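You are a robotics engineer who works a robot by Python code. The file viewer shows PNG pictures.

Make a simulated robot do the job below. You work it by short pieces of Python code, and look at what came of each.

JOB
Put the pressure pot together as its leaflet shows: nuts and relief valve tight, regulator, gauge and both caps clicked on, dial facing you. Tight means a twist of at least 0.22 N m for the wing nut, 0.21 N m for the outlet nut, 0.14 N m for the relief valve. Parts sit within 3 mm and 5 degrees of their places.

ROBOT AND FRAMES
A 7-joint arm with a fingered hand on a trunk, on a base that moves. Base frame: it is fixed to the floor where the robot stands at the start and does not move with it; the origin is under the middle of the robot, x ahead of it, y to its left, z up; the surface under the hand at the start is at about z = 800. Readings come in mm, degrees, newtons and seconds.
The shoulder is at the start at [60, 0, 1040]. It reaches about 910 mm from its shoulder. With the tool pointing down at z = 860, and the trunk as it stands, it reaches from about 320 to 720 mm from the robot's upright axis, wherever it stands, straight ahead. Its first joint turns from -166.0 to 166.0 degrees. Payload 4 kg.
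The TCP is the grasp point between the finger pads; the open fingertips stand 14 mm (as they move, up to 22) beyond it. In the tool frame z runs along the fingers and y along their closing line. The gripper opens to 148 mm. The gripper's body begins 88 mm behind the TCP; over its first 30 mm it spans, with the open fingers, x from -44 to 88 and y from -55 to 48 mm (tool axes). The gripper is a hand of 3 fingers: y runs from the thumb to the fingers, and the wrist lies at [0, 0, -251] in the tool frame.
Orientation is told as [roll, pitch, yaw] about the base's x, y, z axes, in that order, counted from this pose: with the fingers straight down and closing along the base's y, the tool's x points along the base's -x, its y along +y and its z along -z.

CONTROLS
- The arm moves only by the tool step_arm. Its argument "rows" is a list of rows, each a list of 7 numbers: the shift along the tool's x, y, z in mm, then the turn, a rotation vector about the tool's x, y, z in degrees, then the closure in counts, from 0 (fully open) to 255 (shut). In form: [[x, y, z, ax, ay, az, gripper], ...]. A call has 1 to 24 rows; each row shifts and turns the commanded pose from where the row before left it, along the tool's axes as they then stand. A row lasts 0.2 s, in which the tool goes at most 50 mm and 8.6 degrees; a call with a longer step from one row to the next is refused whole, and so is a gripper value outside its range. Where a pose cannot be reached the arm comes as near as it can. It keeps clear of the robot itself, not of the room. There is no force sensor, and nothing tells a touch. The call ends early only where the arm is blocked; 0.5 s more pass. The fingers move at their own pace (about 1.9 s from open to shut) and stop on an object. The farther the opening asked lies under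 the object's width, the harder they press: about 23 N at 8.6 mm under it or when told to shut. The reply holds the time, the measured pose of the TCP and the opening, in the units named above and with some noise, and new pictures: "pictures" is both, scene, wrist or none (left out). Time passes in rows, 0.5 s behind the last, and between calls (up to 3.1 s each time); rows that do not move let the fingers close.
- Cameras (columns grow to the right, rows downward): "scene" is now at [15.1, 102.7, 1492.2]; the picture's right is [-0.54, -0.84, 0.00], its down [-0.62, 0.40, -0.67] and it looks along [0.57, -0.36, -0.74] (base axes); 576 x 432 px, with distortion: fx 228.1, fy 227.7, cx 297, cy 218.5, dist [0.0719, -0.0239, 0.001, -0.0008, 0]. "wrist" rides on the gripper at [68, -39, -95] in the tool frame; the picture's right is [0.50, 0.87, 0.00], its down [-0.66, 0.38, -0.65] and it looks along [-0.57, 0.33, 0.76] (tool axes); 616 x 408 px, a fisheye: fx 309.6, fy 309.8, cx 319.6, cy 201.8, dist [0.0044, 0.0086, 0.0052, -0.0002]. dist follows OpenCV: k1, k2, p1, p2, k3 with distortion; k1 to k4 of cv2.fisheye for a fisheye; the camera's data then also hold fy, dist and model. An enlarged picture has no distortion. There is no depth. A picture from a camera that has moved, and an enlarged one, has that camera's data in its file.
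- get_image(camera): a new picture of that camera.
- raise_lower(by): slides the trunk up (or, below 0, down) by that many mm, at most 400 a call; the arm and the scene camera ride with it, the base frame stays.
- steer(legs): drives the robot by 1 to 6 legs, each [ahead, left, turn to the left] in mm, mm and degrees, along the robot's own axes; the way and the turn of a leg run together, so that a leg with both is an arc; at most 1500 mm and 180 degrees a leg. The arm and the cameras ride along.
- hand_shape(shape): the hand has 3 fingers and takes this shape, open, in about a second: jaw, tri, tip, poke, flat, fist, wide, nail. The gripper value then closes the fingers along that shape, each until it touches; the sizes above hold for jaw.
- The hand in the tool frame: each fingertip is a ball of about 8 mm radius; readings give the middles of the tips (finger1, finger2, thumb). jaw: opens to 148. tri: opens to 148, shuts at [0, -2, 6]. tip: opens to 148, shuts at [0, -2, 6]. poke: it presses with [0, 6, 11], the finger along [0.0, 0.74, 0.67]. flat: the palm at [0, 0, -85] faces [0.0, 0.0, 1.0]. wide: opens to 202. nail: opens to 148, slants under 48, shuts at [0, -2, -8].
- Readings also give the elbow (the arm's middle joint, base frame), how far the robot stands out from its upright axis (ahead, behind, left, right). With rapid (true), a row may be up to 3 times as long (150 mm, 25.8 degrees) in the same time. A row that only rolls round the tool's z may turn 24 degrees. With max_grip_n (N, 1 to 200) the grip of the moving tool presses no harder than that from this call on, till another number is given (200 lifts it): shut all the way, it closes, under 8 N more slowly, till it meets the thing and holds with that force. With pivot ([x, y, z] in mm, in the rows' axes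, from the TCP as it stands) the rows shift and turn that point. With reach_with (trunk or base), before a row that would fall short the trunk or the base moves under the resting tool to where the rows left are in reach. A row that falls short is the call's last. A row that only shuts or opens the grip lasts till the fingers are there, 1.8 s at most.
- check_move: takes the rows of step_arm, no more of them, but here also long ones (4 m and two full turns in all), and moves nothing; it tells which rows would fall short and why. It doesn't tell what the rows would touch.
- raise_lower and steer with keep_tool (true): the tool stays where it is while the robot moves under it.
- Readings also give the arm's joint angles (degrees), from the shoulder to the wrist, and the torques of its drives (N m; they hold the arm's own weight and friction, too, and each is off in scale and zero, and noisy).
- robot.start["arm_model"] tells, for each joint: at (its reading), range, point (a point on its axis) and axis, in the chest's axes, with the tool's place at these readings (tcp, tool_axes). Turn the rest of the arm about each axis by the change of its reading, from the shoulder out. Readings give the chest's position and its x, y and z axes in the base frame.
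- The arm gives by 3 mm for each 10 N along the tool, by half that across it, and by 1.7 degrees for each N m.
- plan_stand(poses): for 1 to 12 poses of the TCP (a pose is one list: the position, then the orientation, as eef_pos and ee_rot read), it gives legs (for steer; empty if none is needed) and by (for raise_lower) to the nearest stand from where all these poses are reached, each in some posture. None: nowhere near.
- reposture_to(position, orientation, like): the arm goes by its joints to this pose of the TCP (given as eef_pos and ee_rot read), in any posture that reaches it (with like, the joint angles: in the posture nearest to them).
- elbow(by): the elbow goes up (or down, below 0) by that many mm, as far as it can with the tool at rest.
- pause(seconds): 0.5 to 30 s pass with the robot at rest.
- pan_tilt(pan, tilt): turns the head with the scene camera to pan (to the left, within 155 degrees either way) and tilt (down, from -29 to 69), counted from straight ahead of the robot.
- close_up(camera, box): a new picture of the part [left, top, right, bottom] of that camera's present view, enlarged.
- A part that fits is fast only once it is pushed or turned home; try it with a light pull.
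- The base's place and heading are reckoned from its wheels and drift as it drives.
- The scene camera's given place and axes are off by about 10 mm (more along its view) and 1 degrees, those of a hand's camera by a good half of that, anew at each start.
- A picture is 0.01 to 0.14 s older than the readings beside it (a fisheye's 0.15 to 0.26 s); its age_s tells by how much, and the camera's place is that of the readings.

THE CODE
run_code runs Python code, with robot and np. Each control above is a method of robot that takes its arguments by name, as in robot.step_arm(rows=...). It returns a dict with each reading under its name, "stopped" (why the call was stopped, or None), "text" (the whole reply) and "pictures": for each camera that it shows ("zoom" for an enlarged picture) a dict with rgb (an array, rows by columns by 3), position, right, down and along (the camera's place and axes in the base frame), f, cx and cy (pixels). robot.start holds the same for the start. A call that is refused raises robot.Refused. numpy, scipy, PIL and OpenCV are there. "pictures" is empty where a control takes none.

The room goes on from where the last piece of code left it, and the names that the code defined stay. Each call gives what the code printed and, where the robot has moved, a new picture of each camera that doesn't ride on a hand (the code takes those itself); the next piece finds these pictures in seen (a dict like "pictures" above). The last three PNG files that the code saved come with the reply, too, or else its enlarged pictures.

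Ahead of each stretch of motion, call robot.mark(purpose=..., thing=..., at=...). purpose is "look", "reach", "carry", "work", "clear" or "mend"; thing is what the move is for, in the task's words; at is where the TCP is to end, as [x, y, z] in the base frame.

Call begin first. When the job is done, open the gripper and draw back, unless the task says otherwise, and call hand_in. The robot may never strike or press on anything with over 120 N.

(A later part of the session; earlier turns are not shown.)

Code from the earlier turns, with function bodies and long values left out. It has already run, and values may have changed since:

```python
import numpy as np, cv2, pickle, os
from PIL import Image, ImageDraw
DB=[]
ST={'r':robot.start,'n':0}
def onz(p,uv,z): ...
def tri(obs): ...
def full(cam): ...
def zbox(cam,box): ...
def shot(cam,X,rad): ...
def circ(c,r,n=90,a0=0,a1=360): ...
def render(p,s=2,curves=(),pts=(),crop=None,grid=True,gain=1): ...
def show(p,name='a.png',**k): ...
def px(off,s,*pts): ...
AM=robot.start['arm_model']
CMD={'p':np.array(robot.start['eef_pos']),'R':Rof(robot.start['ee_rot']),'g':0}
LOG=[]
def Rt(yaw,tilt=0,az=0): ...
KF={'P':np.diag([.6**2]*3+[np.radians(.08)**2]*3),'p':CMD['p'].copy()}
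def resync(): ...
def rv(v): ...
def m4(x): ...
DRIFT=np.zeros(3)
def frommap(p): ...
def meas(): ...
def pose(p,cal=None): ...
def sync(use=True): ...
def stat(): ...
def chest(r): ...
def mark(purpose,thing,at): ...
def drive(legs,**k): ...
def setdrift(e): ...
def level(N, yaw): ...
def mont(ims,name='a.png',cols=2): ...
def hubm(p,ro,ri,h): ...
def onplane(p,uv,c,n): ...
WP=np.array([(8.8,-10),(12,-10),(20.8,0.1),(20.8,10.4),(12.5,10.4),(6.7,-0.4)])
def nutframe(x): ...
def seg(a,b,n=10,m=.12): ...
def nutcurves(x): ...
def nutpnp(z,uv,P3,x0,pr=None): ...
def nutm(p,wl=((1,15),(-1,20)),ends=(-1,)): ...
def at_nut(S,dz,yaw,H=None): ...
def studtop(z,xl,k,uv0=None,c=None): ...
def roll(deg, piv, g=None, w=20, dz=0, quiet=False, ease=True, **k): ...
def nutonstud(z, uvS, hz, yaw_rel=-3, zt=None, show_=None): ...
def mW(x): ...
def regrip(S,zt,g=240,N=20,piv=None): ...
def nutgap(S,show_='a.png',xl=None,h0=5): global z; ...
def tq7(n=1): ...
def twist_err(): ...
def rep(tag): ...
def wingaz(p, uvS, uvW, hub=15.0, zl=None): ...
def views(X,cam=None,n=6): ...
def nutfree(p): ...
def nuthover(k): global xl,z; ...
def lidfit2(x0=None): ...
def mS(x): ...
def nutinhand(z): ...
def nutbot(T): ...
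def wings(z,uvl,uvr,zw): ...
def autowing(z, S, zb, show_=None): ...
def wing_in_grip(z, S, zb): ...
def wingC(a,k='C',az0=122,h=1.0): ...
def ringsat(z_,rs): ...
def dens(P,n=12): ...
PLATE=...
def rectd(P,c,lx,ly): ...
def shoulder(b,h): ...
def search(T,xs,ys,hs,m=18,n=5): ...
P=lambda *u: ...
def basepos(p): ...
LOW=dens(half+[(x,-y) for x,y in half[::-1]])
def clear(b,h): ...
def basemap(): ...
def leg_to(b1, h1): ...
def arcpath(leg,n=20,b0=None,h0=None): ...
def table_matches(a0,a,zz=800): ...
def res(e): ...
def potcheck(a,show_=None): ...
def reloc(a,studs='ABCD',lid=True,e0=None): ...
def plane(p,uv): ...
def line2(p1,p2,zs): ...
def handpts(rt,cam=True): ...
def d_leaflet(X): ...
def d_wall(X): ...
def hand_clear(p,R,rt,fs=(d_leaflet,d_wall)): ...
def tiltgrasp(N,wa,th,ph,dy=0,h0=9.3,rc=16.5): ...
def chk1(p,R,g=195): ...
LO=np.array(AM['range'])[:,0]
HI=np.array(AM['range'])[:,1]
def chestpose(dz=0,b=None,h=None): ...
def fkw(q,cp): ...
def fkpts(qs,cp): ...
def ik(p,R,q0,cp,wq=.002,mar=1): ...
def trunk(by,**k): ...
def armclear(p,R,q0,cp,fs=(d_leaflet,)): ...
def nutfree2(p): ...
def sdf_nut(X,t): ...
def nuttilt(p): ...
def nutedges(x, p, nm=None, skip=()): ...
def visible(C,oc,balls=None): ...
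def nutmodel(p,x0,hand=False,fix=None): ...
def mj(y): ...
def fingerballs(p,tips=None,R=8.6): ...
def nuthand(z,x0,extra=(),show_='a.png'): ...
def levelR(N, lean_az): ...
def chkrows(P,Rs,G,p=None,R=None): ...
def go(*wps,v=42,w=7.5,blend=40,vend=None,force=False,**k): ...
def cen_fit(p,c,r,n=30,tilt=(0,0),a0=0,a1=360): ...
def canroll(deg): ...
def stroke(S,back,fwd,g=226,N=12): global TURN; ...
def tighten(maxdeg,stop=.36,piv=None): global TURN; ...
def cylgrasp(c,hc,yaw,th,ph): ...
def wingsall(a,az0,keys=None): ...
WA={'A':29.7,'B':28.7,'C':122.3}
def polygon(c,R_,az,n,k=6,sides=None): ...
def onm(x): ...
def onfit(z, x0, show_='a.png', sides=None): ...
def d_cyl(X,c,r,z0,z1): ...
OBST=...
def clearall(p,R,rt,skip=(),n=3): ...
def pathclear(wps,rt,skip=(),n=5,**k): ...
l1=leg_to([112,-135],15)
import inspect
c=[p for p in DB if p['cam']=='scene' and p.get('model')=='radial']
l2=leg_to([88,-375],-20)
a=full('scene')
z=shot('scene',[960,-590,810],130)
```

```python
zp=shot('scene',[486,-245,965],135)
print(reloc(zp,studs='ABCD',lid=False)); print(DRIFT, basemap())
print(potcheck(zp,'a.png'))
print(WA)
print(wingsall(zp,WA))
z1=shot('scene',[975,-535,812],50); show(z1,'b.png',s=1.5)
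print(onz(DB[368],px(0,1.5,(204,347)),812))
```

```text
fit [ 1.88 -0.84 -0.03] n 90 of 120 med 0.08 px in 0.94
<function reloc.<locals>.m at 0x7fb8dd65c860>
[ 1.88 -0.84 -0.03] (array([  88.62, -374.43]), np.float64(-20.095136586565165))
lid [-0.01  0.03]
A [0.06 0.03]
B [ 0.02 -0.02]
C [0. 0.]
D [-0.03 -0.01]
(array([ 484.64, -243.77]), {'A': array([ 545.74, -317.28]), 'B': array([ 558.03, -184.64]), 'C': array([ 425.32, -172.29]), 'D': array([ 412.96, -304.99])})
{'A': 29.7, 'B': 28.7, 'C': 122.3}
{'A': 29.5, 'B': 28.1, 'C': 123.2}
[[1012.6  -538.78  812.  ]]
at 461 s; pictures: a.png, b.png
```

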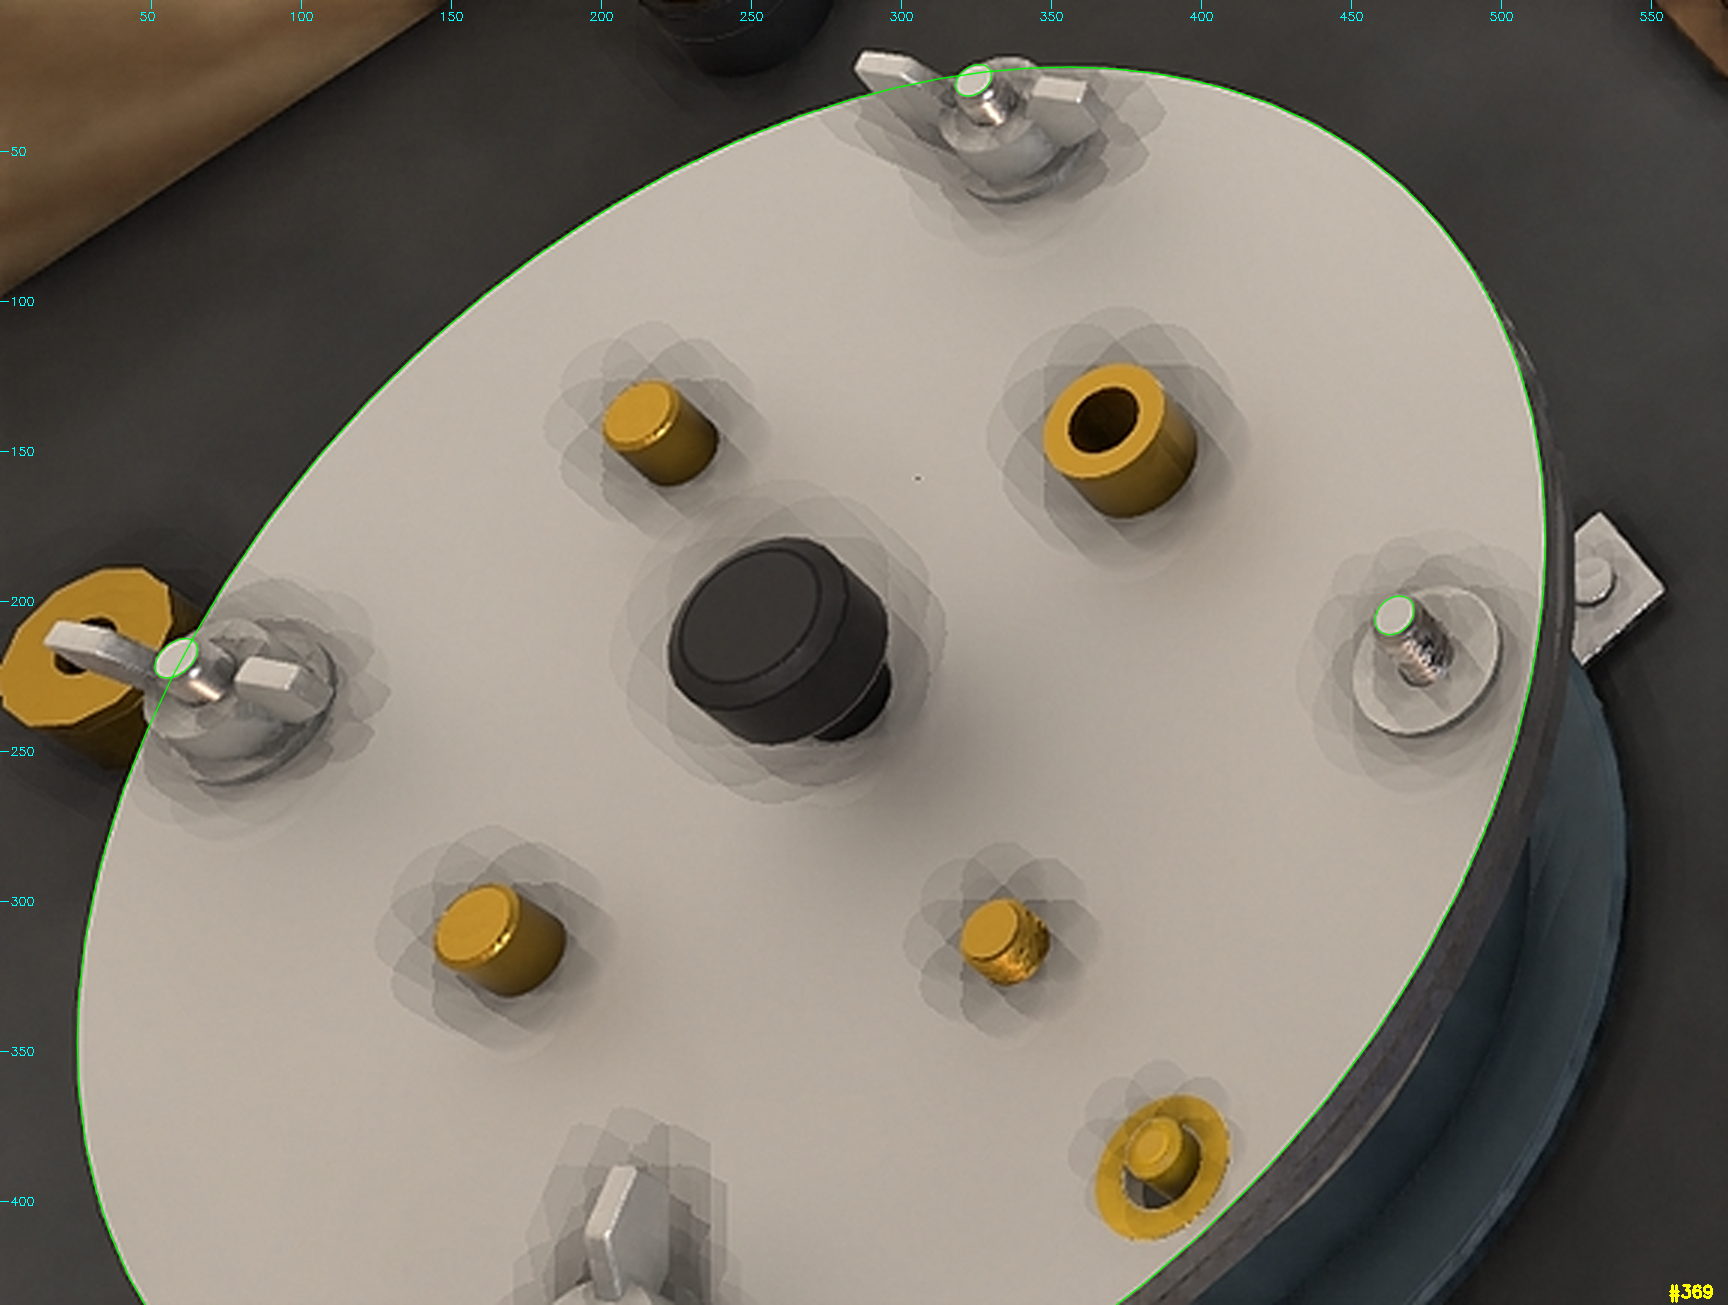

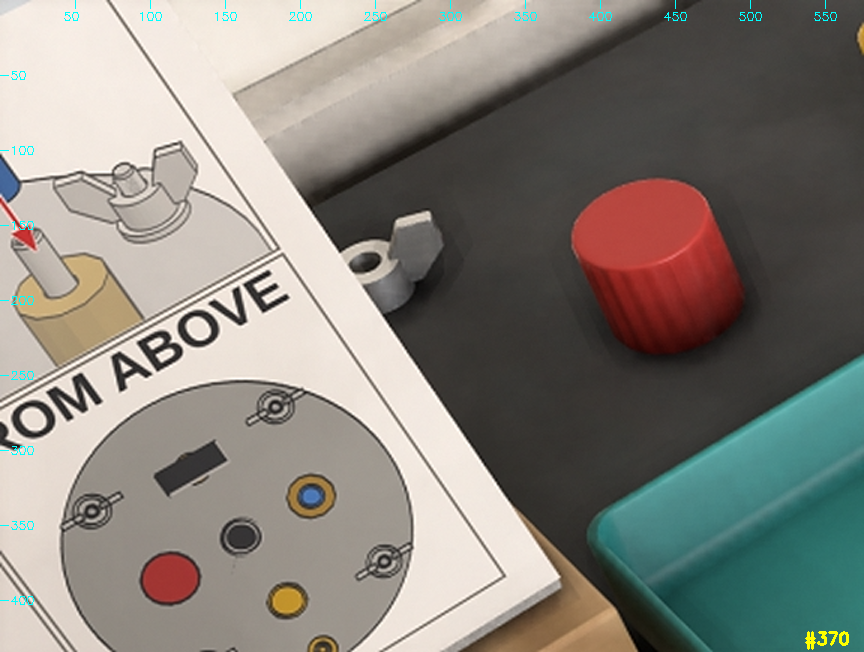

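```python
p=DB[368]
print('red',onz(p,px(0,1.5,(420,315)),833),'relief',onz(p,px(0,1.5,(624,162)),836))
print('table back edge',onz(p,px(0,1.5,(170,297),(400,177),(655,47)),800))
print('tray',onz(p,px(0,1.5,(382,552),(860,260)),830))
print('leaflet lower corner',onz(p,px(0,1.5,(357,598)),892), 'block', onz(p,px(0,1.5,(402,612)),890))
print(pose(p)[0])
X=np.array([1012.6,-538.8,812]); print(views(X))
print([ (q['id'],q['cam']) for q in DB if q['cam']=='wrist' and q['id']>340])
import dis
print(d_leaflet(np.array([[1012.6,-538.8,812]])), d_wall(np.array([[1012.6,-538.8,812]])))
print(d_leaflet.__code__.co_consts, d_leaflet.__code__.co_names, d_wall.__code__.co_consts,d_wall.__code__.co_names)
```

```text
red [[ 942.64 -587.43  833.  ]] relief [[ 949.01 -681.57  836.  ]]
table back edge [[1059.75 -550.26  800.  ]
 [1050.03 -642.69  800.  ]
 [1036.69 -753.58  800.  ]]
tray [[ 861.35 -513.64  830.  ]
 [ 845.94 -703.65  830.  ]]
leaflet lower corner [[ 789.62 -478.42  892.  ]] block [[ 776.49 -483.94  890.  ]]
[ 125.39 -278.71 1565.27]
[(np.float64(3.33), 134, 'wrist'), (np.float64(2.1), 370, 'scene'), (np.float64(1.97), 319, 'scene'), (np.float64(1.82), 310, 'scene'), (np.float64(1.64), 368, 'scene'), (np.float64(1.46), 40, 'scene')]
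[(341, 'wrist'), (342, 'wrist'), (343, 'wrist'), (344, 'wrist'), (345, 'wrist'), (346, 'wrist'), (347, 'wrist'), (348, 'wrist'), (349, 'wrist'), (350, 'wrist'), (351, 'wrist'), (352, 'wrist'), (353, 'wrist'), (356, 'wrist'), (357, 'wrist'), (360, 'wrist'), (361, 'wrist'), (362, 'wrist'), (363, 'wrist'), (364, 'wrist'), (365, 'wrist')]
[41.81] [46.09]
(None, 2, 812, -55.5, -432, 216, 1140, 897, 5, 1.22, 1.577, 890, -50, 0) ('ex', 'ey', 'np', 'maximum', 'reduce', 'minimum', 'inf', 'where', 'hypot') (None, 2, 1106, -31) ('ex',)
at 461 s; pictures: none, as the robot has not moved
```

```python
print(ST['r']['text'])
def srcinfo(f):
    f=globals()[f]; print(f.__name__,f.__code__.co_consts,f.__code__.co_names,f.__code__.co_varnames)
dis.dis(clear)
```

```text
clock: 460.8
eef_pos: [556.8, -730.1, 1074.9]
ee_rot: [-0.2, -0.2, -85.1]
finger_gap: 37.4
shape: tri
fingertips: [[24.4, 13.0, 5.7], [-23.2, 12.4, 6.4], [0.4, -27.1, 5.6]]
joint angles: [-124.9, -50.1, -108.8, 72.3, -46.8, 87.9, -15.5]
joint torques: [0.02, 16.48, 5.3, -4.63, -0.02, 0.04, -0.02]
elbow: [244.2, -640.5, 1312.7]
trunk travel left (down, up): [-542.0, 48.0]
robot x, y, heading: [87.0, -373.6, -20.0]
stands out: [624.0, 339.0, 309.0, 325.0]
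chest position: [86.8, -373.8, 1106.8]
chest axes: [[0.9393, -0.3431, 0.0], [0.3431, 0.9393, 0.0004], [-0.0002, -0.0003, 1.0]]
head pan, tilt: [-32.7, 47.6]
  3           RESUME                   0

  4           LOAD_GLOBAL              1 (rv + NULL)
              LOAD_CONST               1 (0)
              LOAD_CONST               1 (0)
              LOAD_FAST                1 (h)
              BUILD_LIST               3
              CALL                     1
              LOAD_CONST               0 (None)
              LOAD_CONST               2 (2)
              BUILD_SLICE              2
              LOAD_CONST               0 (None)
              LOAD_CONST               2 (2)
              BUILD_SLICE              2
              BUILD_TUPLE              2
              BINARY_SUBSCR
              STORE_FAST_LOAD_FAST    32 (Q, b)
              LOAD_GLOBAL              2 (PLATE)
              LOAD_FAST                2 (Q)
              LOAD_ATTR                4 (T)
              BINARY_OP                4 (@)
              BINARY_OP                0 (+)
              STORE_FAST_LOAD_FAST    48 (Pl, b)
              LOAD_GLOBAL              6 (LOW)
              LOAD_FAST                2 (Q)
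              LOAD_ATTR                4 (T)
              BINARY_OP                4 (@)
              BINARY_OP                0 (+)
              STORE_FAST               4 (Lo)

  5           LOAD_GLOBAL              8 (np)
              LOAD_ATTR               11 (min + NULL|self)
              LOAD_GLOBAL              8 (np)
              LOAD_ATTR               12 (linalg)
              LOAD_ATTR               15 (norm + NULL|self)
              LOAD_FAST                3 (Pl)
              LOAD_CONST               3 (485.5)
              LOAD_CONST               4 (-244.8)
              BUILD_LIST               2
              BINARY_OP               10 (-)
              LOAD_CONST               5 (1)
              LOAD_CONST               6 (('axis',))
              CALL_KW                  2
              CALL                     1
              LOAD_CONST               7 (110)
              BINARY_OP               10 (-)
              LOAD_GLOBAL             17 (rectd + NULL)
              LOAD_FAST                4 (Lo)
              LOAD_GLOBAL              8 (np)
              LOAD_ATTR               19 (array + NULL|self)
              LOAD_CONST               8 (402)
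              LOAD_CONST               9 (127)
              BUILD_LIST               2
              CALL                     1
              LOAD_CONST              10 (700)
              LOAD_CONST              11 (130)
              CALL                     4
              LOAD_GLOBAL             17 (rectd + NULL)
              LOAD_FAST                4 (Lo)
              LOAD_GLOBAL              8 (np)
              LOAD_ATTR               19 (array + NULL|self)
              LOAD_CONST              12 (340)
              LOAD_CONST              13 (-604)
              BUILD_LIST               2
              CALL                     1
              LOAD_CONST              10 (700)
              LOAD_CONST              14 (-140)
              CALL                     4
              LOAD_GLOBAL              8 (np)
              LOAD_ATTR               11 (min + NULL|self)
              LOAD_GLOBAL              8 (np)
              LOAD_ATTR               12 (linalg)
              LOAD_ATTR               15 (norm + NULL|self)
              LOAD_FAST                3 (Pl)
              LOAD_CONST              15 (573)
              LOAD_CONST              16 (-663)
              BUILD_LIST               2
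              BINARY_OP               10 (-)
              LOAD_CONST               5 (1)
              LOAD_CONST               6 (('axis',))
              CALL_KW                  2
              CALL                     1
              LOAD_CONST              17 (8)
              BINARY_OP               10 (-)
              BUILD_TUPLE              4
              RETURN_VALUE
at 461 s; pictures: none, as the robot has not moved
```

```python
print(views(np.array([360,-620,300.]),n=10))
c=[p for p in DB if p['cam']=='scene']
z=zbox('scene',[200,200,440,432]); show(z,'a.png',s=2)
mont([render(DB[17],s=4,crop=[330,200,480,340]),render(DB[0],s=4,crop=[330,200,480,340])],'b.png')
```

```text
[(np.float64(1.11), 232, 'wrist'), (np.float64(0.5), 263, 'wrist'), (np.float64(0.48), 261, 'wrist'), (np.float64(0.47), 147, 'wrist'), (np.float64(0.4), 80, 'wrist'), (np.float64(0.4), 73, 'wrist'), (np.float64(0.39), 71, 'wrist'), (np.float64(0.36), 299, 'wrist'), (np.float64(0.36), 293, 'wrist'), (np.float64(0.36), 152, 'wrist')]
at 461 s; pictures: a.png, b.png
```

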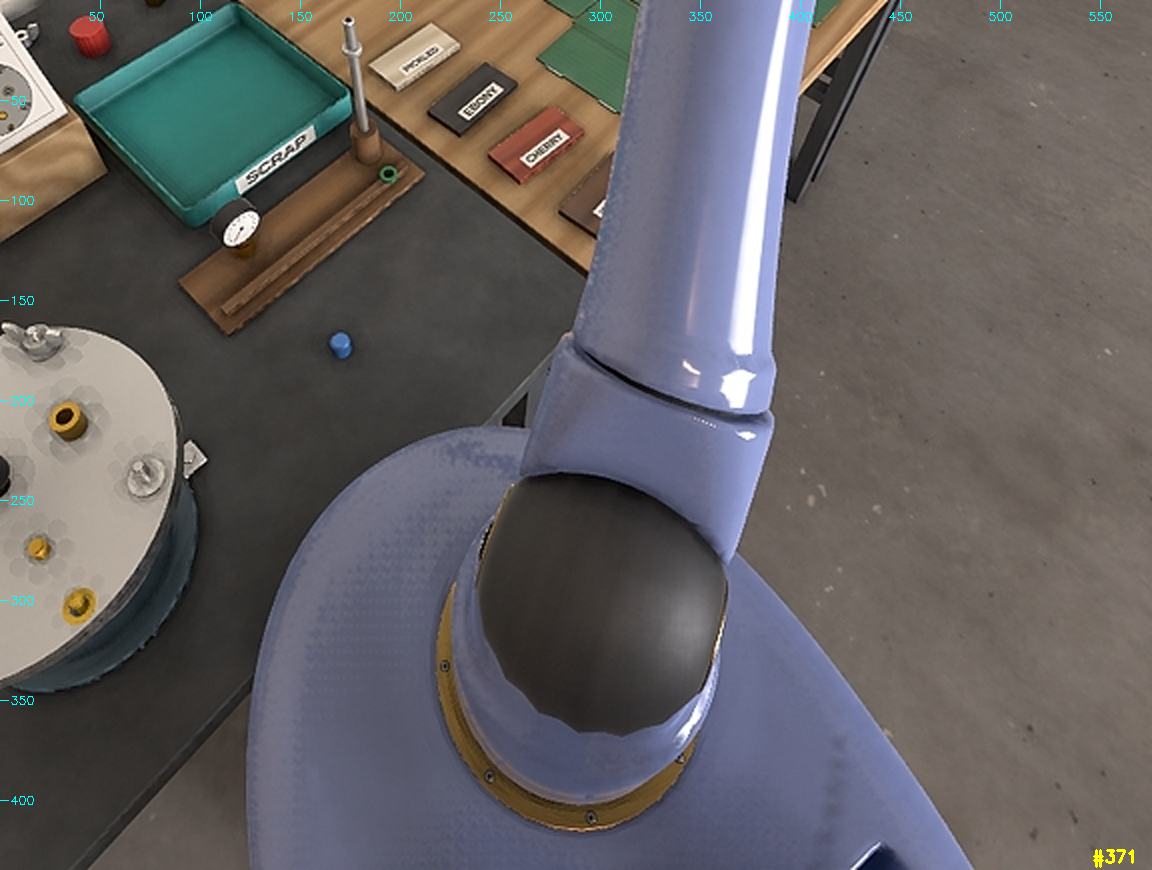

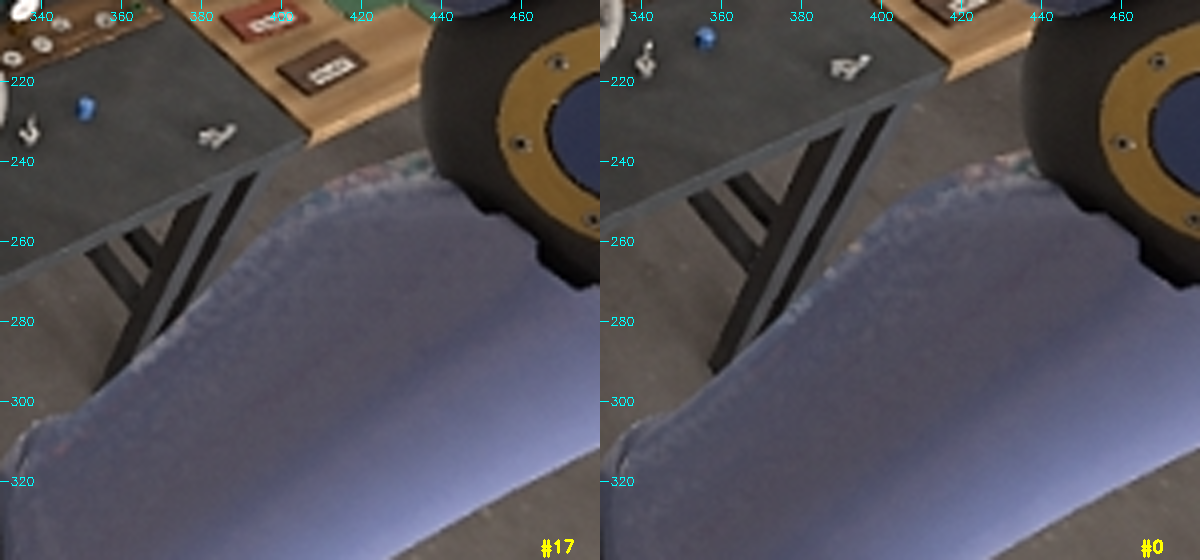

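```python
print('PLATE',PLATE.shape,PLATE.min(0),PLATE.max(0)); print('LOW',LOW.shape,LOW.min(0),LOW.max(0))
print(np.round(PLATE[::max(1,len(PLATE)//24)]).tolist()); print(np.round(LOW[::max(1,len(LOW)//24)]).tolist())
W4=np.array([1012.6,-538.8])
res=[]
for h in range(-90,60,5):
    best=None
    for y in range(-560,-150,5):
        for x in range(330,60,-4):
            c=clear(np.array([x,y],float),h)
            if min(c)>12:
                d=np.linalg.norm(shoulder(np.array([x,y],float),h)[:2]-W4)
                if best is None or d<best[0]: best=(d,x,y,np.round(c))
                break
    print(h,best)
print(AM)
```

```text
PLATE (204, 2) [-260. -144.] [235. 215.]
LOW (312, 2) [-326. -314.] [272. 314.]
[[81.0, 204.0], [175.0, -88.0], [0.0, 215.0], [196.0, -69.0], [-238.0, 155.0], [217.0, -40.0], [-260.0, -75.0], [232.0, 0.0], [-170.0, -134.0], [234.0, 48.0], [-91.0, -140.0], [220.0, 98.0], [-15.0, -142.0], [193.0, 140.0], [60.0, -138.0], [158.0, 169.0], [117.0, -124.0], [116.0, 191.0], [152.0, -105.0], [54.0, 208.0], [181.0, -83.0], [-65.0, 199.0], [202.0, -62.0], [-260.0, 105.0], [222.0, -31.0], [-250.0, -122.0]]
[[272.0, 0.0], [-326.0, -100.0], [270.0, 2.0], [-322.0, -112.0], [268.0, 3.0], [-318.0, -123.0], [266.0, 4.0], [-314.0, -135.0], [263.0, 6.0], [-311.0, -147.0], [261.0, 7.0], [-307.0, -158.0], [259.0, 9.0], [-303.0, -170.0], [257.0, 10.0], [-299.0, -182.0], [255.0, 12.0], [-295.0, -193.0], [252.0, 14.0], [-292.0, -205.0], [250.0, 15.0], [-288.0, -217.0], [248.0, 16.0], [-284.0, -228.0]]
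-90 (np.float64(840.427629245969), 178, -380, array([ 13., 211.,  12., 250.]))
-85 (np.float64(841.1356054004706), 174, -365, array([ 15., 190.,  14., 255.]))
-80 (np.float64(831.4512143627468), 178, -370, array([ 13., 183.,  16., 247.]))
-75 (np.float64(821.2856418998065), 182, -380, array([ 12., 185.,  13., 237.]))
-70 (np.float64(819.3079074248548), 178, -390, array([ 18., 196.,  12., 233.]))
-65 (np.float64(814.1684645557336), 178, -395, array([ 17., 208.,  13., 228.]))
-60 (np.float64(805.850274947087), 182, -395, array([ 15., 215.,  14., 225.]))
-55 (np.float64(813.1426338090972), 170, -400, array([ 29., 229.,  12., 233.]))
-50 (np.float64(807.9508984795727), 174, -380, array([ 13., 208.,  16., 239.]))
-45 (np.float64(798.0143301364717), 178, -400, array([ 16., 226.,  13., 226.]))
-40 (np.float64(795.6272833054416), 178, -395, array([ 12., 230.,  14., 233.]))
-35 (np.float64(800.9553442684416), 170, -395, array([ 16., 247.,  15., 241.]))
-30 (np.float64(803.4698172170074), 166, -390, array([ 13., 252.,  14., 250.]))
-25 (np.float64(809.6867617431914), 158, -390, array([ 16., 258.,  13., 262.]))
-20 (np.float64(817.1605801016043), 150, -385, array([ 16., 261.,  13., 276.]))
-15 (np.float64(811.6604323215677), 154, -390, array([ 14., 271.,  16., 273.]))
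-10 (np.float64(810.5610492972295), 154, -395, array([ 14., 288.,  13., 277.]))
-5 (np.float64(815.5647377545359), 150, -390, array([ 14., 282.,  13., 291.]))
0 (np.float64(821.1321452726108), 146, -385, array([ 17., 274.,  12., 303.]))
5 (np.float64(828.2593076931928), 142, -375, array([ 15., 267.,  12., 321.]))
10 (np.float64(833.2795207655894), 142, -360, array([ 15., 261.,  15., 339.]))
15 (np.float64(830.5127160237859), 146, -365, array([ 15., 269.,  16., 338.]))
20 (np.float64(828.1489584974515), 150, -370, array([ 13., 278.,  16., 337.]))
25 (np.float64(826.1674652507294), 154, -375, array([ 15., 288.,  13., 337.]))
30 (np.float64(830.6256453969492), 158, -355, array([ 12., 265.,  12., 351.]))
35 (np.float64(837.5421444468009), 162, -330, array([ 13., 240.,  13., 372.]))
40 (np.float64(839.46969680196), 166, -325, array([ 15., 238.,  12., 375.]))
45 (np.float64(842.2971908067832), 178, -295, array([ 12., 215.,  19., 388.]))
50 (np.float64(844.9117632306203), 186, -280, array([ 13., 203.,  12., 393.]))
55 (np.float64(848.0409187821823), 190, -275, array([ 14., 188.,  15., 389.]))
{'at': [-53.33, -23.01, -55.52, 102.84, -18.79, 90.64, -90.15], 'range': [[-164.0, 164.0], [-84.0, 118.0], [-147.0, 147.0], [2.0, 147.0], [-164.0, 164.0], [-115.0, 115.0], [-172.0, 172.0]], 'point': [[60.0, 0.0, -161.7], [60.0, 0.0, 0.2], [36.4, -31.7, 93.1], [17.0, -108.3, 318.1], [120.0, -120.3, 353.8], [339.9, -120.9, 356.3], [339.9, -120.9, 286.3]], 'axis': [[0.0, 0.0, -1.0], [-0.8021, 0.5972, 0.0], [-0.2334, -0.3135, 0.9205], [-0.001, 0.9467, 0.3222], [0.9999, -0.0028, 0.0111], [0.0028, 1.0, 0.0001], [0.0, 0.0001, -1.0]], 'slides': [False, False, False, False, False, False, False], 'tcp': [339.9, -120.9, 105.6], 'tool_axes': [[-1.0, 0.0001, 0.0], [0.0001, 1.0, 0.0001], [0.0, 0.0001, -1.0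]]}
at 461 s; pictures: none, as the robot has not moved
```

```python
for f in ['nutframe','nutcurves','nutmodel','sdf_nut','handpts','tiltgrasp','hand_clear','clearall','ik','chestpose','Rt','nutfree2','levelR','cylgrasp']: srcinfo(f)
H=handpts(20); print(H.shape if hasattr(H,'shape') else [np.shape(h) for h in H])
z1=shot('scene',[1012.6,-538.8,812],30); show(z1,'b.png',s=2,crop=[150,100,450,330])
show(DB[134],'a.png',s=1.5,curves=[circ([1012.6,-538.8,812],9)])
```

```text
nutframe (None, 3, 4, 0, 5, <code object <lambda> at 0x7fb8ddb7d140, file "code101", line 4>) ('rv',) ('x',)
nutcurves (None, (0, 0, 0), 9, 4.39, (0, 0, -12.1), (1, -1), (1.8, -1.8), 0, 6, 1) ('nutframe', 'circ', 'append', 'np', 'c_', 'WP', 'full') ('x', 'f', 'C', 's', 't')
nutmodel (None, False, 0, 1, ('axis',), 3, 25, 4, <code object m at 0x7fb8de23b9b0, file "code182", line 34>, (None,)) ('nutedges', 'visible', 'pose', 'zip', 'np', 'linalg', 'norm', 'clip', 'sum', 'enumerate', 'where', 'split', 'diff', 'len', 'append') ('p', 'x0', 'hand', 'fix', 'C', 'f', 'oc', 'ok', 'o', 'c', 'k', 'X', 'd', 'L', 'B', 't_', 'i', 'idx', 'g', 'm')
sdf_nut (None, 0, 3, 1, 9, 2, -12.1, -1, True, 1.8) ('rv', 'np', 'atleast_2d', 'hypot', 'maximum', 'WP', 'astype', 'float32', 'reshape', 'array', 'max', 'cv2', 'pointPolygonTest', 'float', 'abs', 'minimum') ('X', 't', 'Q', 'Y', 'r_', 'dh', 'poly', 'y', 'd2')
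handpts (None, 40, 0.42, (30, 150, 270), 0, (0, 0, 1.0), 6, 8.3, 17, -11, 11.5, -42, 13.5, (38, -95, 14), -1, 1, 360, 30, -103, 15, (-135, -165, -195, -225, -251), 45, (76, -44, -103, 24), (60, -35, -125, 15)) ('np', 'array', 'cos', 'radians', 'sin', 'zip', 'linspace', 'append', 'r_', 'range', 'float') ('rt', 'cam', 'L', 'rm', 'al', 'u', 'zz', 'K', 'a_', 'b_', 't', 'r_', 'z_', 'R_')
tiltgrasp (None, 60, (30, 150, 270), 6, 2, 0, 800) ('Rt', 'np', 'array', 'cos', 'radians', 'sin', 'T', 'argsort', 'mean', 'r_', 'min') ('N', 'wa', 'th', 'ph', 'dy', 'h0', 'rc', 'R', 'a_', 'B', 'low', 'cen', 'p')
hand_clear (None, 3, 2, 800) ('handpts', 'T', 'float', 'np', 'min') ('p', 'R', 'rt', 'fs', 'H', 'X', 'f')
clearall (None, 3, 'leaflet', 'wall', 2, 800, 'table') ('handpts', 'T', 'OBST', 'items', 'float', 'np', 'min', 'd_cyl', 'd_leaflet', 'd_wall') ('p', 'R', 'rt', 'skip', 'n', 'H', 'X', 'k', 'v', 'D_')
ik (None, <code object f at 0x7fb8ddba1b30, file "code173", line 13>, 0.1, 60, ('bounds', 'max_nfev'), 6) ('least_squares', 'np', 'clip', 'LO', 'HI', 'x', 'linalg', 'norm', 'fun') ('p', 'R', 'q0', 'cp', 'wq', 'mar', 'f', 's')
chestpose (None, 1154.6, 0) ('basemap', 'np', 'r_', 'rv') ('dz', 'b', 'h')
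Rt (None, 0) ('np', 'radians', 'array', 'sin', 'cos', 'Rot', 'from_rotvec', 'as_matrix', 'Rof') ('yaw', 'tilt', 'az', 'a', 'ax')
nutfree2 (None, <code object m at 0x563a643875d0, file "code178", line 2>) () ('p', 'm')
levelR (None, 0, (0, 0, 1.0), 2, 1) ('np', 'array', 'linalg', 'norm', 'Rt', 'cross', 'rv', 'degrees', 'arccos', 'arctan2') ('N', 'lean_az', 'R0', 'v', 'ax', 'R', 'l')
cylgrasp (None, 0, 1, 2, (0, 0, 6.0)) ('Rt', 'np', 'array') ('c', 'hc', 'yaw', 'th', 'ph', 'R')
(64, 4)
at 461 s; pictures: b.png, a.png
```

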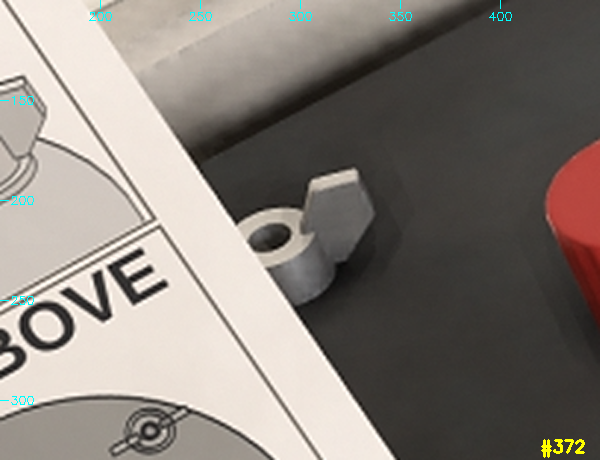

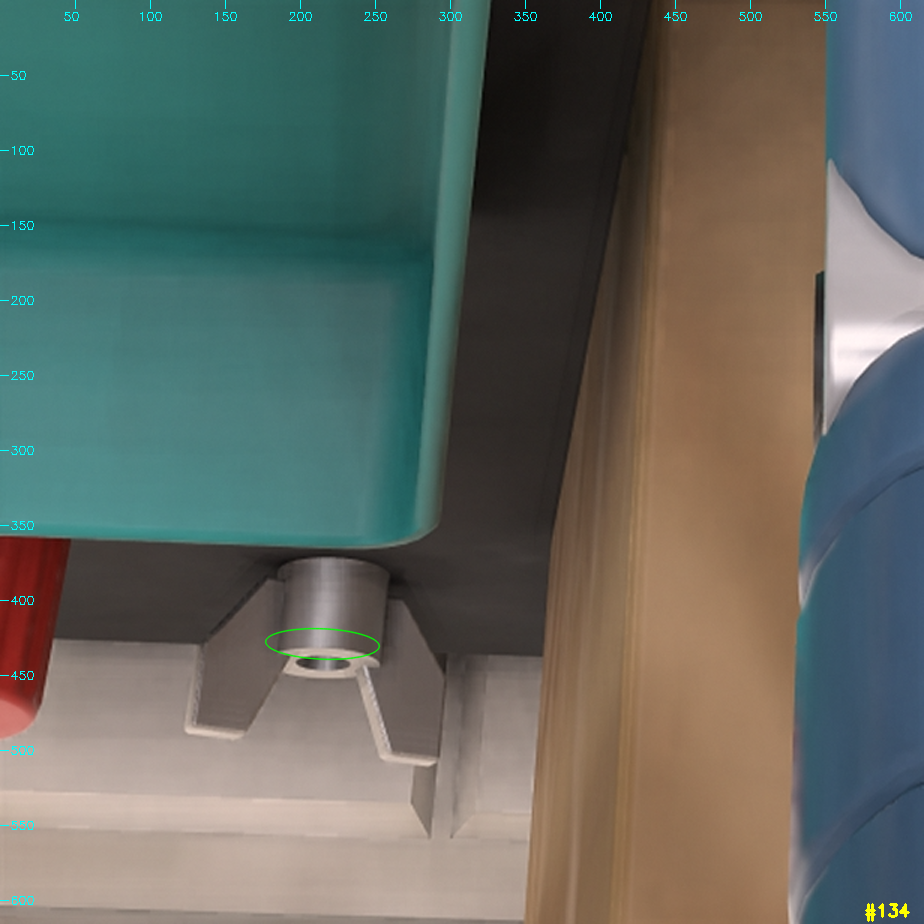

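```python
print(WP)
print(np.round(handpts(20)).tolist())
p=DB[372]
hole=px(0,2,(270,237))+[150,100]; print(onz(p,hole,812.1))
for pt in [(310,180),(356,169),(311,188),(358,180)]: print(onz(p,px(0,2,pt)+[150,100],823))
print(onz(p,px(0,2,(374,212))+[150,100],815))
p2=DB[134]; print(pose(p2)[0])
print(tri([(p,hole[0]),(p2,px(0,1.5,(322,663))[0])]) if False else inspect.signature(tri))
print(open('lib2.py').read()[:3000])
```

```text
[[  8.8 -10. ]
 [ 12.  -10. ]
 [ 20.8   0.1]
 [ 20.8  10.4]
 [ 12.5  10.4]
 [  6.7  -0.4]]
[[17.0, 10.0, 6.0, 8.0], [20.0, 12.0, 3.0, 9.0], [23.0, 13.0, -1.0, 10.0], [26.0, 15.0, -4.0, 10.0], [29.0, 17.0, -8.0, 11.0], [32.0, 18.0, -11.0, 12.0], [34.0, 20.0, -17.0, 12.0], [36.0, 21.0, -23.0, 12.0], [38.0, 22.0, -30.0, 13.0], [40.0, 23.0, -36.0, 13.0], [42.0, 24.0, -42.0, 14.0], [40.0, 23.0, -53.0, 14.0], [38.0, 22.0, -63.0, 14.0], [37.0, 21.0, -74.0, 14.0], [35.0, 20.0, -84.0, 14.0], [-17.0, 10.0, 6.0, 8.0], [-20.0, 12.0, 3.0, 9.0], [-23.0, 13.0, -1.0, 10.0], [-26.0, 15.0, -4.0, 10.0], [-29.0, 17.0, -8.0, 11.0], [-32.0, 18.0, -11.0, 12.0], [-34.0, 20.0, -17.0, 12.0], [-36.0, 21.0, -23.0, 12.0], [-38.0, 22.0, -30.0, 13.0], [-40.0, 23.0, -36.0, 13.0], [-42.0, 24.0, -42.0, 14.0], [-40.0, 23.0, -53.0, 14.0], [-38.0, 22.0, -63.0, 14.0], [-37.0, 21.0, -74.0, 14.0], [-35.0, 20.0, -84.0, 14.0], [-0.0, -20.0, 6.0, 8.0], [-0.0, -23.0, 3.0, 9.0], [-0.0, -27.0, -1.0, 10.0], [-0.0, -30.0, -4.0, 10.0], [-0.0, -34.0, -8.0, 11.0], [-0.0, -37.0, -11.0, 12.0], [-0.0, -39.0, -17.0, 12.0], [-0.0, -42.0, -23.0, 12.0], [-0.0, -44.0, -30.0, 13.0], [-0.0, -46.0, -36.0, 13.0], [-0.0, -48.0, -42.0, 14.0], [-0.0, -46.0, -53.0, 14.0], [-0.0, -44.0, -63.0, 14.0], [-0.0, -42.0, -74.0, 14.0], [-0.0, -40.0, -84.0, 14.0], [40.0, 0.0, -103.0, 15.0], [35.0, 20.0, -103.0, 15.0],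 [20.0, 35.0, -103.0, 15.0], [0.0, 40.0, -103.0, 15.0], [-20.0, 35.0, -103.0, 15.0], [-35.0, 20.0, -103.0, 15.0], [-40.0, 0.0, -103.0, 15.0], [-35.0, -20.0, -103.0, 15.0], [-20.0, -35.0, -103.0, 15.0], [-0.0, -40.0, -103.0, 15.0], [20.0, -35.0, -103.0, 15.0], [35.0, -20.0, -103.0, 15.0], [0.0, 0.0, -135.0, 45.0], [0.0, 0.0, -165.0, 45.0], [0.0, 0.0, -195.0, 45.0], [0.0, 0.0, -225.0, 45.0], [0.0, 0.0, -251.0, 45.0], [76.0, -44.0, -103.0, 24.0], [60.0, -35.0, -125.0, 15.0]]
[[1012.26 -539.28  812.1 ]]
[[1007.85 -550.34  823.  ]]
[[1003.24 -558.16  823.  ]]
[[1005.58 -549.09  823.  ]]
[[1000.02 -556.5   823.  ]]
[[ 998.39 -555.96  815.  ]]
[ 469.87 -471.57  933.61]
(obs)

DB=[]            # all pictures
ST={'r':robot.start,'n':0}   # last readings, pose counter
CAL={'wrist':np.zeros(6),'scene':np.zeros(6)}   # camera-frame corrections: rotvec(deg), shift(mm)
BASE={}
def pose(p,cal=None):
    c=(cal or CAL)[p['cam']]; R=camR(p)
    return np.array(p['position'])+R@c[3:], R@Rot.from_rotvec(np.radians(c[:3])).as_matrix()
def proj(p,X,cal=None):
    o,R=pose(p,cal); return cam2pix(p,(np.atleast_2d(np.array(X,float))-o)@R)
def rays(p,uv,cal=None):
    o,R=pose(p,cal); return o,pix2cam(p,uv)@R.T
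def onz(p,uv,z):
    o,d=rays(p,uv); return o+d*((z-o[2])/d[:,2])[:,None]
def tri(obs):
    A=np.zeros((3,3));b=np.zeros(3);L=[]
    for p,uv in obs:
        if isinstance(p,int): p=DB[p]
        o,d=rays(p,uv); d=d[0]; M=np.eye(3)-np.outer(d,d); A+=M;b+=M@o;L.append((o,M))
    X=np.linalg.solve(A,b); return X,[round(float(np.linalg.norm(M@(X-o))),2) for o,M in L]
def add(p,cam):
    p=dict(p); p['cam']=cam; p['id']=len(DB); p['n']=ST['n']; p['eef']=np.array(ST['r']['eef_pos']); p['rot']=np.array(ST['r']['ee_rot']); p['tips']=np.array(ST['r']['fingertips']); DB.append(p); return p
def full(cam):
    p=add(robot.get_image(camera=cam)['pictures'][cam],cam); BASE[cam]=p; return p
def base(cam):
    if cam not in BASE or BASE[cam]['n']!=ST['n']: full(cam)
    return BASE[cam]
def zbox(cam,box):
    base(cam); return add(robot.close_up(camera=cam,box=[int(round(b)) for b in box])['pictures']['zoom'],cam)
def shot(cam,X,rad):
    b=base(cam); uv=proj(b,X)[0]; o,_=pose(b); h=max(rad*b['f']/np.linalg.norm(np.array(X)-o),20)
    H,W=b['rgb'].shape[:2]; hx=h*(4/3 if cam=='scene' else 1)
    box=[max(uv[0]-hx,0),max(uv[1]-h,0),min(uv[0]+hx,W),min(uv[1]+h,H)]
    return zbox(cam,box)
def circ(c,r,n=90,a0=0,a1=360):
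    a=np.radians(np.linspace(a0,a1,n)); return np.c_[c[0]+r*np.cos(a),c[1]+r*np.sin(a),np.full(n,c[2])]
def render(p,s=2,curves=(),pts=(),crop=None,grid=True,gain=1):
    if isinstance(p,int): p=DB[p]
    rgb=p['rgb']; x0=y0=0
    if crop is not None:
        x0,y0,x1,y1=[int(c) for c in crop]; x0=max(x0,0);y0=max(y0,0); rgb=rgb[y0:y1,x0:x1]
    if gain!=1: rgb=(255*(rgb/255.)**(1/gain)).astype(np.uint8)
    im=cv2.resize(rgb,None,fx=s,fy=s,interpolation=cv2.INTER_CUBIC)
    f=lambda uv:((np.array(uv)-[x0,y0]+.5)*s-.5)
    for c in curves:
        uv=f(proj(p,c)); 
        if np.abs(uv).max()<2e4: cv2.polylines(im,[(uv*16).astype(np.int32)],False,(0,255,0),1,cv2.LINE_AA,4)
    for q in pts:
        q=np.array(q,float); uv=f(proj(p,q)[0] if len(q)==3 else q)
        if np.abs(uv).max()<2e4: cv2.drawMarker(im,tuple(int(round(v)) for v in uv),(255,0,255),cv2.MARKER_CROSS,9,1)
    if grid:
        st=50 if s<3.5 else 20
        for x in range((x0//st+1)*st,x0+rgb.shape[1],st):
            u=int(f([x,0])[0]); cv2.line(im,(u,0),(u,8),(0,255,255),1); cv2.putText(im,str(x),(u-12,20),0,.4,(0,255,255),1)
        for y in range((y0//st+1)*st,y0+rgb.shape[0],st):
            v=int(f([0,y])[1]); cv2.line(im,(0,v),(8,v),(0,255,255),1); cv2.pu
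at 461 s; pictures: none, as the robot has not moved
```

```python
def planview(stands,name='a.png'):
    im=np.full((1100,1300,3),255,np.uint8); f=lambda P:np.c_[(250-np.atleast_2d(P)[:,1])*1.0,(1100-np.atleast_2d(P)[:,0])*0.8].astype(np.int32)
    f=lambda P:np.c_[(250-np.atleast_2d(P)[:,1])*.8,(1100-np.atleast_2d(P)[:,0])*0.8].astype(np.int32)
    for k,v in OBST.items(): cv2.polylines(im,[f(circ([*v[0],0],v[1]))],True,(0,0,0),1)
    for c,r_ in [((1012.3,-539.3),21),((942.6,-587.4),18),((949,-681.6),11)]: cv2.polylines(im,[f(circ([*c,0],r_))],True,(255,0,0),1)
    cv2.polylines(im,[f(np.array([[812,-55],[776,-484],[991,-504],[1027,-75]]))],True,(150,100,0),1)
    cv2.polylines(im,[f(np.array([[346,-608],[380,-611],[377,-643],[343,-640]]))],True,(0,0,255),1)
    cv2.polylines(im,[f(np.array([[375,200],[292,-690],[1036,-755],[1125,130]]))],True,(100,100,100),1)
    for b,h in stands:
        Q=rv([0,0,h])[:2,:2]
        for q in f(b+PLATE@Q.T): cv2.circle(im,tuple(map(int,q)),1,(0,150,0),-1)
        for q in f(b+LOW@Q.T): cv2.circle(im,tuple(map(int,q)),1,(200,0,200),-1)
        cv2.circle(im,tuple(map(int,f(shoulder(b,h)[:2])[0])),4,(0,0,0),-1)
    Image.fromarray(im).save(name)
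planview([(np.array([176,-395.]),-40)])
print(sorted({tuple(l['stands out']) for l in LOG},key=lambda t:t[0])[:8])
for k in range(4): print(k,min(l['stands out'][k] for l in LOG))
print(robot.start['text'][:1500])
```

```text
[(261.0, 318.0, 313.0, 376.0), (261.0, 318.0, 312.0, 361.0), (261.0, 318.0, 312.0, 370.0), (261.0, 318.0, 312.0, 379.0), (261.0, 318.0, 312.0, 363.0), (261.0, 318.0, 312.0, 372.0), (261.0, 318.0, 312.0, 338.0), (261.0, 318.0, 312.0, 365.0)]
0 261.0
1 285.0
2 309.0
3 261.0
clock: 0.0
eef_pos: [339.8, -121.2, 1145.7]
ee_rot: [0.0, 0.0, 0.0]
finger_gap: 148.0
shape: jaw
fingertips: [[71.5, 40.2, 6.3], [-71.8, 40.6, 5.9], [0.3, -82.7, 5.1]]
joint angles: [-53.3, -23.0, -55.5, 102.8, -18.8, 90.6, -90.2]
joint torques: [0.08, 2.08, 2.47, -6.29, -0.06, 0.06, 0.01]
elbow: [16.6, -106.9, 1357.8]
trunk travel left (down, up): [-475.0, 115.0]
robot x, y, heading: [1.3, 3.0, 0.2]
stands out: [423.0, 285.0, 310.0, 261.0]
chest position: [-0.2, 0.1, 1040.0]
chest axes: [[1.0, 0.0, 0.0], [0.0, 1.0, 0.0], [0.0, 0.0, 1.0]]
head pan, tilt: [-32.7, 47.6]
at 461 s; pictures: a.png
```

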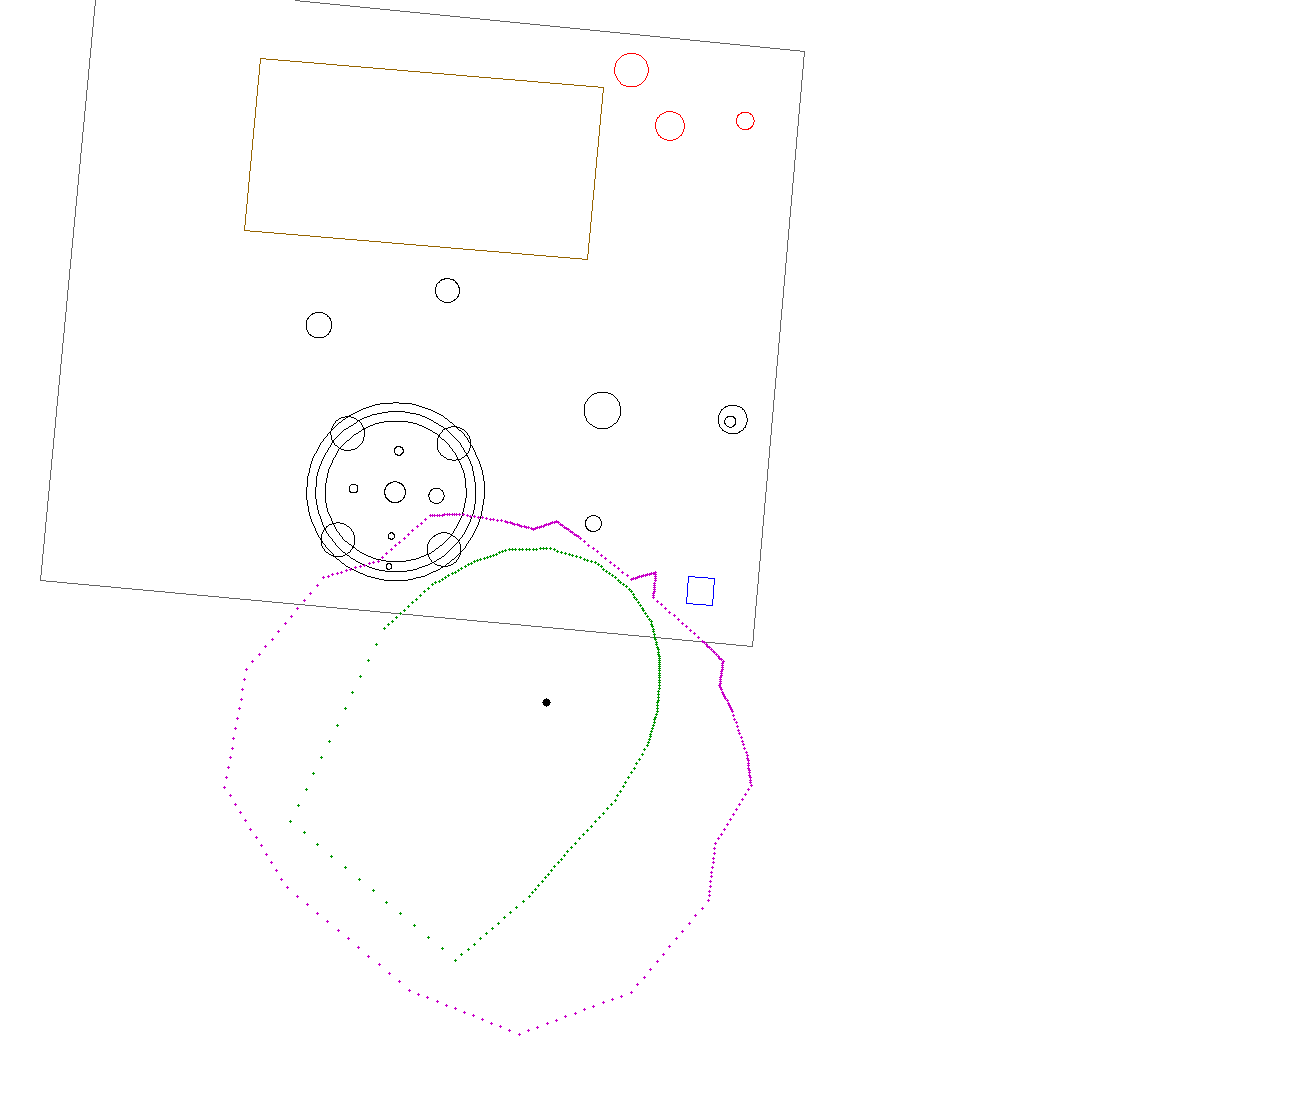

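```python
dis.dis(Rt)
print(LO,HI)
R=Rt(0,30,0); print(R[:,2]); R=Rt(0,30,90); print(R[:,2])
print(chestpose(-48))
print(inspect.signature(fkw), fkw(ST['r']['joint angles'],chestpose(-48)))
print(CMD['p'])
```

```text
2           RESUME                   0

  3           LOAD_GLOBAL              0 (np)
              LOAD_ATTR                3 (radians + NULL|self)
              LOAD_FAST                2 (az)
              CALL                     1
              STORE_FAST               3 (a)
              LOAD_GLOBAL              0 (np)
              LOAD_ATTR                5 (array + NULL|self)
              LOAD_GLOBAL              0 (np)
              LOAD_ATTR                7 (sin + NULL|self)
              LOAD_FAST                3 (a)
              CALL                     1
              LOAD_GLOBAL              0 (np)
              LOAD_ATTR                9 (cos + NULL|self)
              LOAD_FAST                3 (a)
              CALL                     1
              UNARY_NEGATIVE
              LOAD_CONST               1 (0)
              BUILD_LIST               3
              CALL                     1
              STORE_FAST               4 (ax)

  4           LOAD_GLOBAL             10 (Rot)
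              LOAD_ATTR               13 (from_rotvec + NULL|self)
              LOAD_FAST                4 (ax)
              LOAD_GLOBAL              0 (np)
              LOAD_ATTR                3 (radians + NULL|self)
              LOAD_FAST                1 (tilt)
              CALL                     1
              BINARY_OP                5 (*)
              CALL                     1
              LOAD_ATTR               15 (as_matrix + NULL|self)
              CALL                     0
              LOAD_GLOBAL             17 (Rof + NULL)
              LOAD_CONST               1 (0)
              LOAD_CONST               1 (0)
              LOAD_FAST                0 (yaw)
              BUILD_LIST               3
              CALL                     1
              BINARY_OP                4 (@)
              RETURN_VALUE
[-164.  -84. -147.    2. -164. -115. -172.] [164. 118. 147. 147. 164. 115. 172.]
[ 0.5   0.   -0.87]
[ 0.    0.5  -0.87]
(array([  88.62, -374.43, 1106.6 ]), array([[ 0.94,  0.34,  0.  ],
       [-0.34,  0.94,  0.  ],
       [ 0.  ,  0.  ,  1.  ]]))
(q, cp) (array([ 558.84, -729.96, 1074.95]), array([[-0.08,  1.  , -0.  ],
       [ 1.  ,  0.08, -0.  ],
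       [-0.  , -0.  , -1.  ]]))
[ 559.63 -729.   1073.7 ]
at 461 s; pictures: none, as the robot has not moved
```

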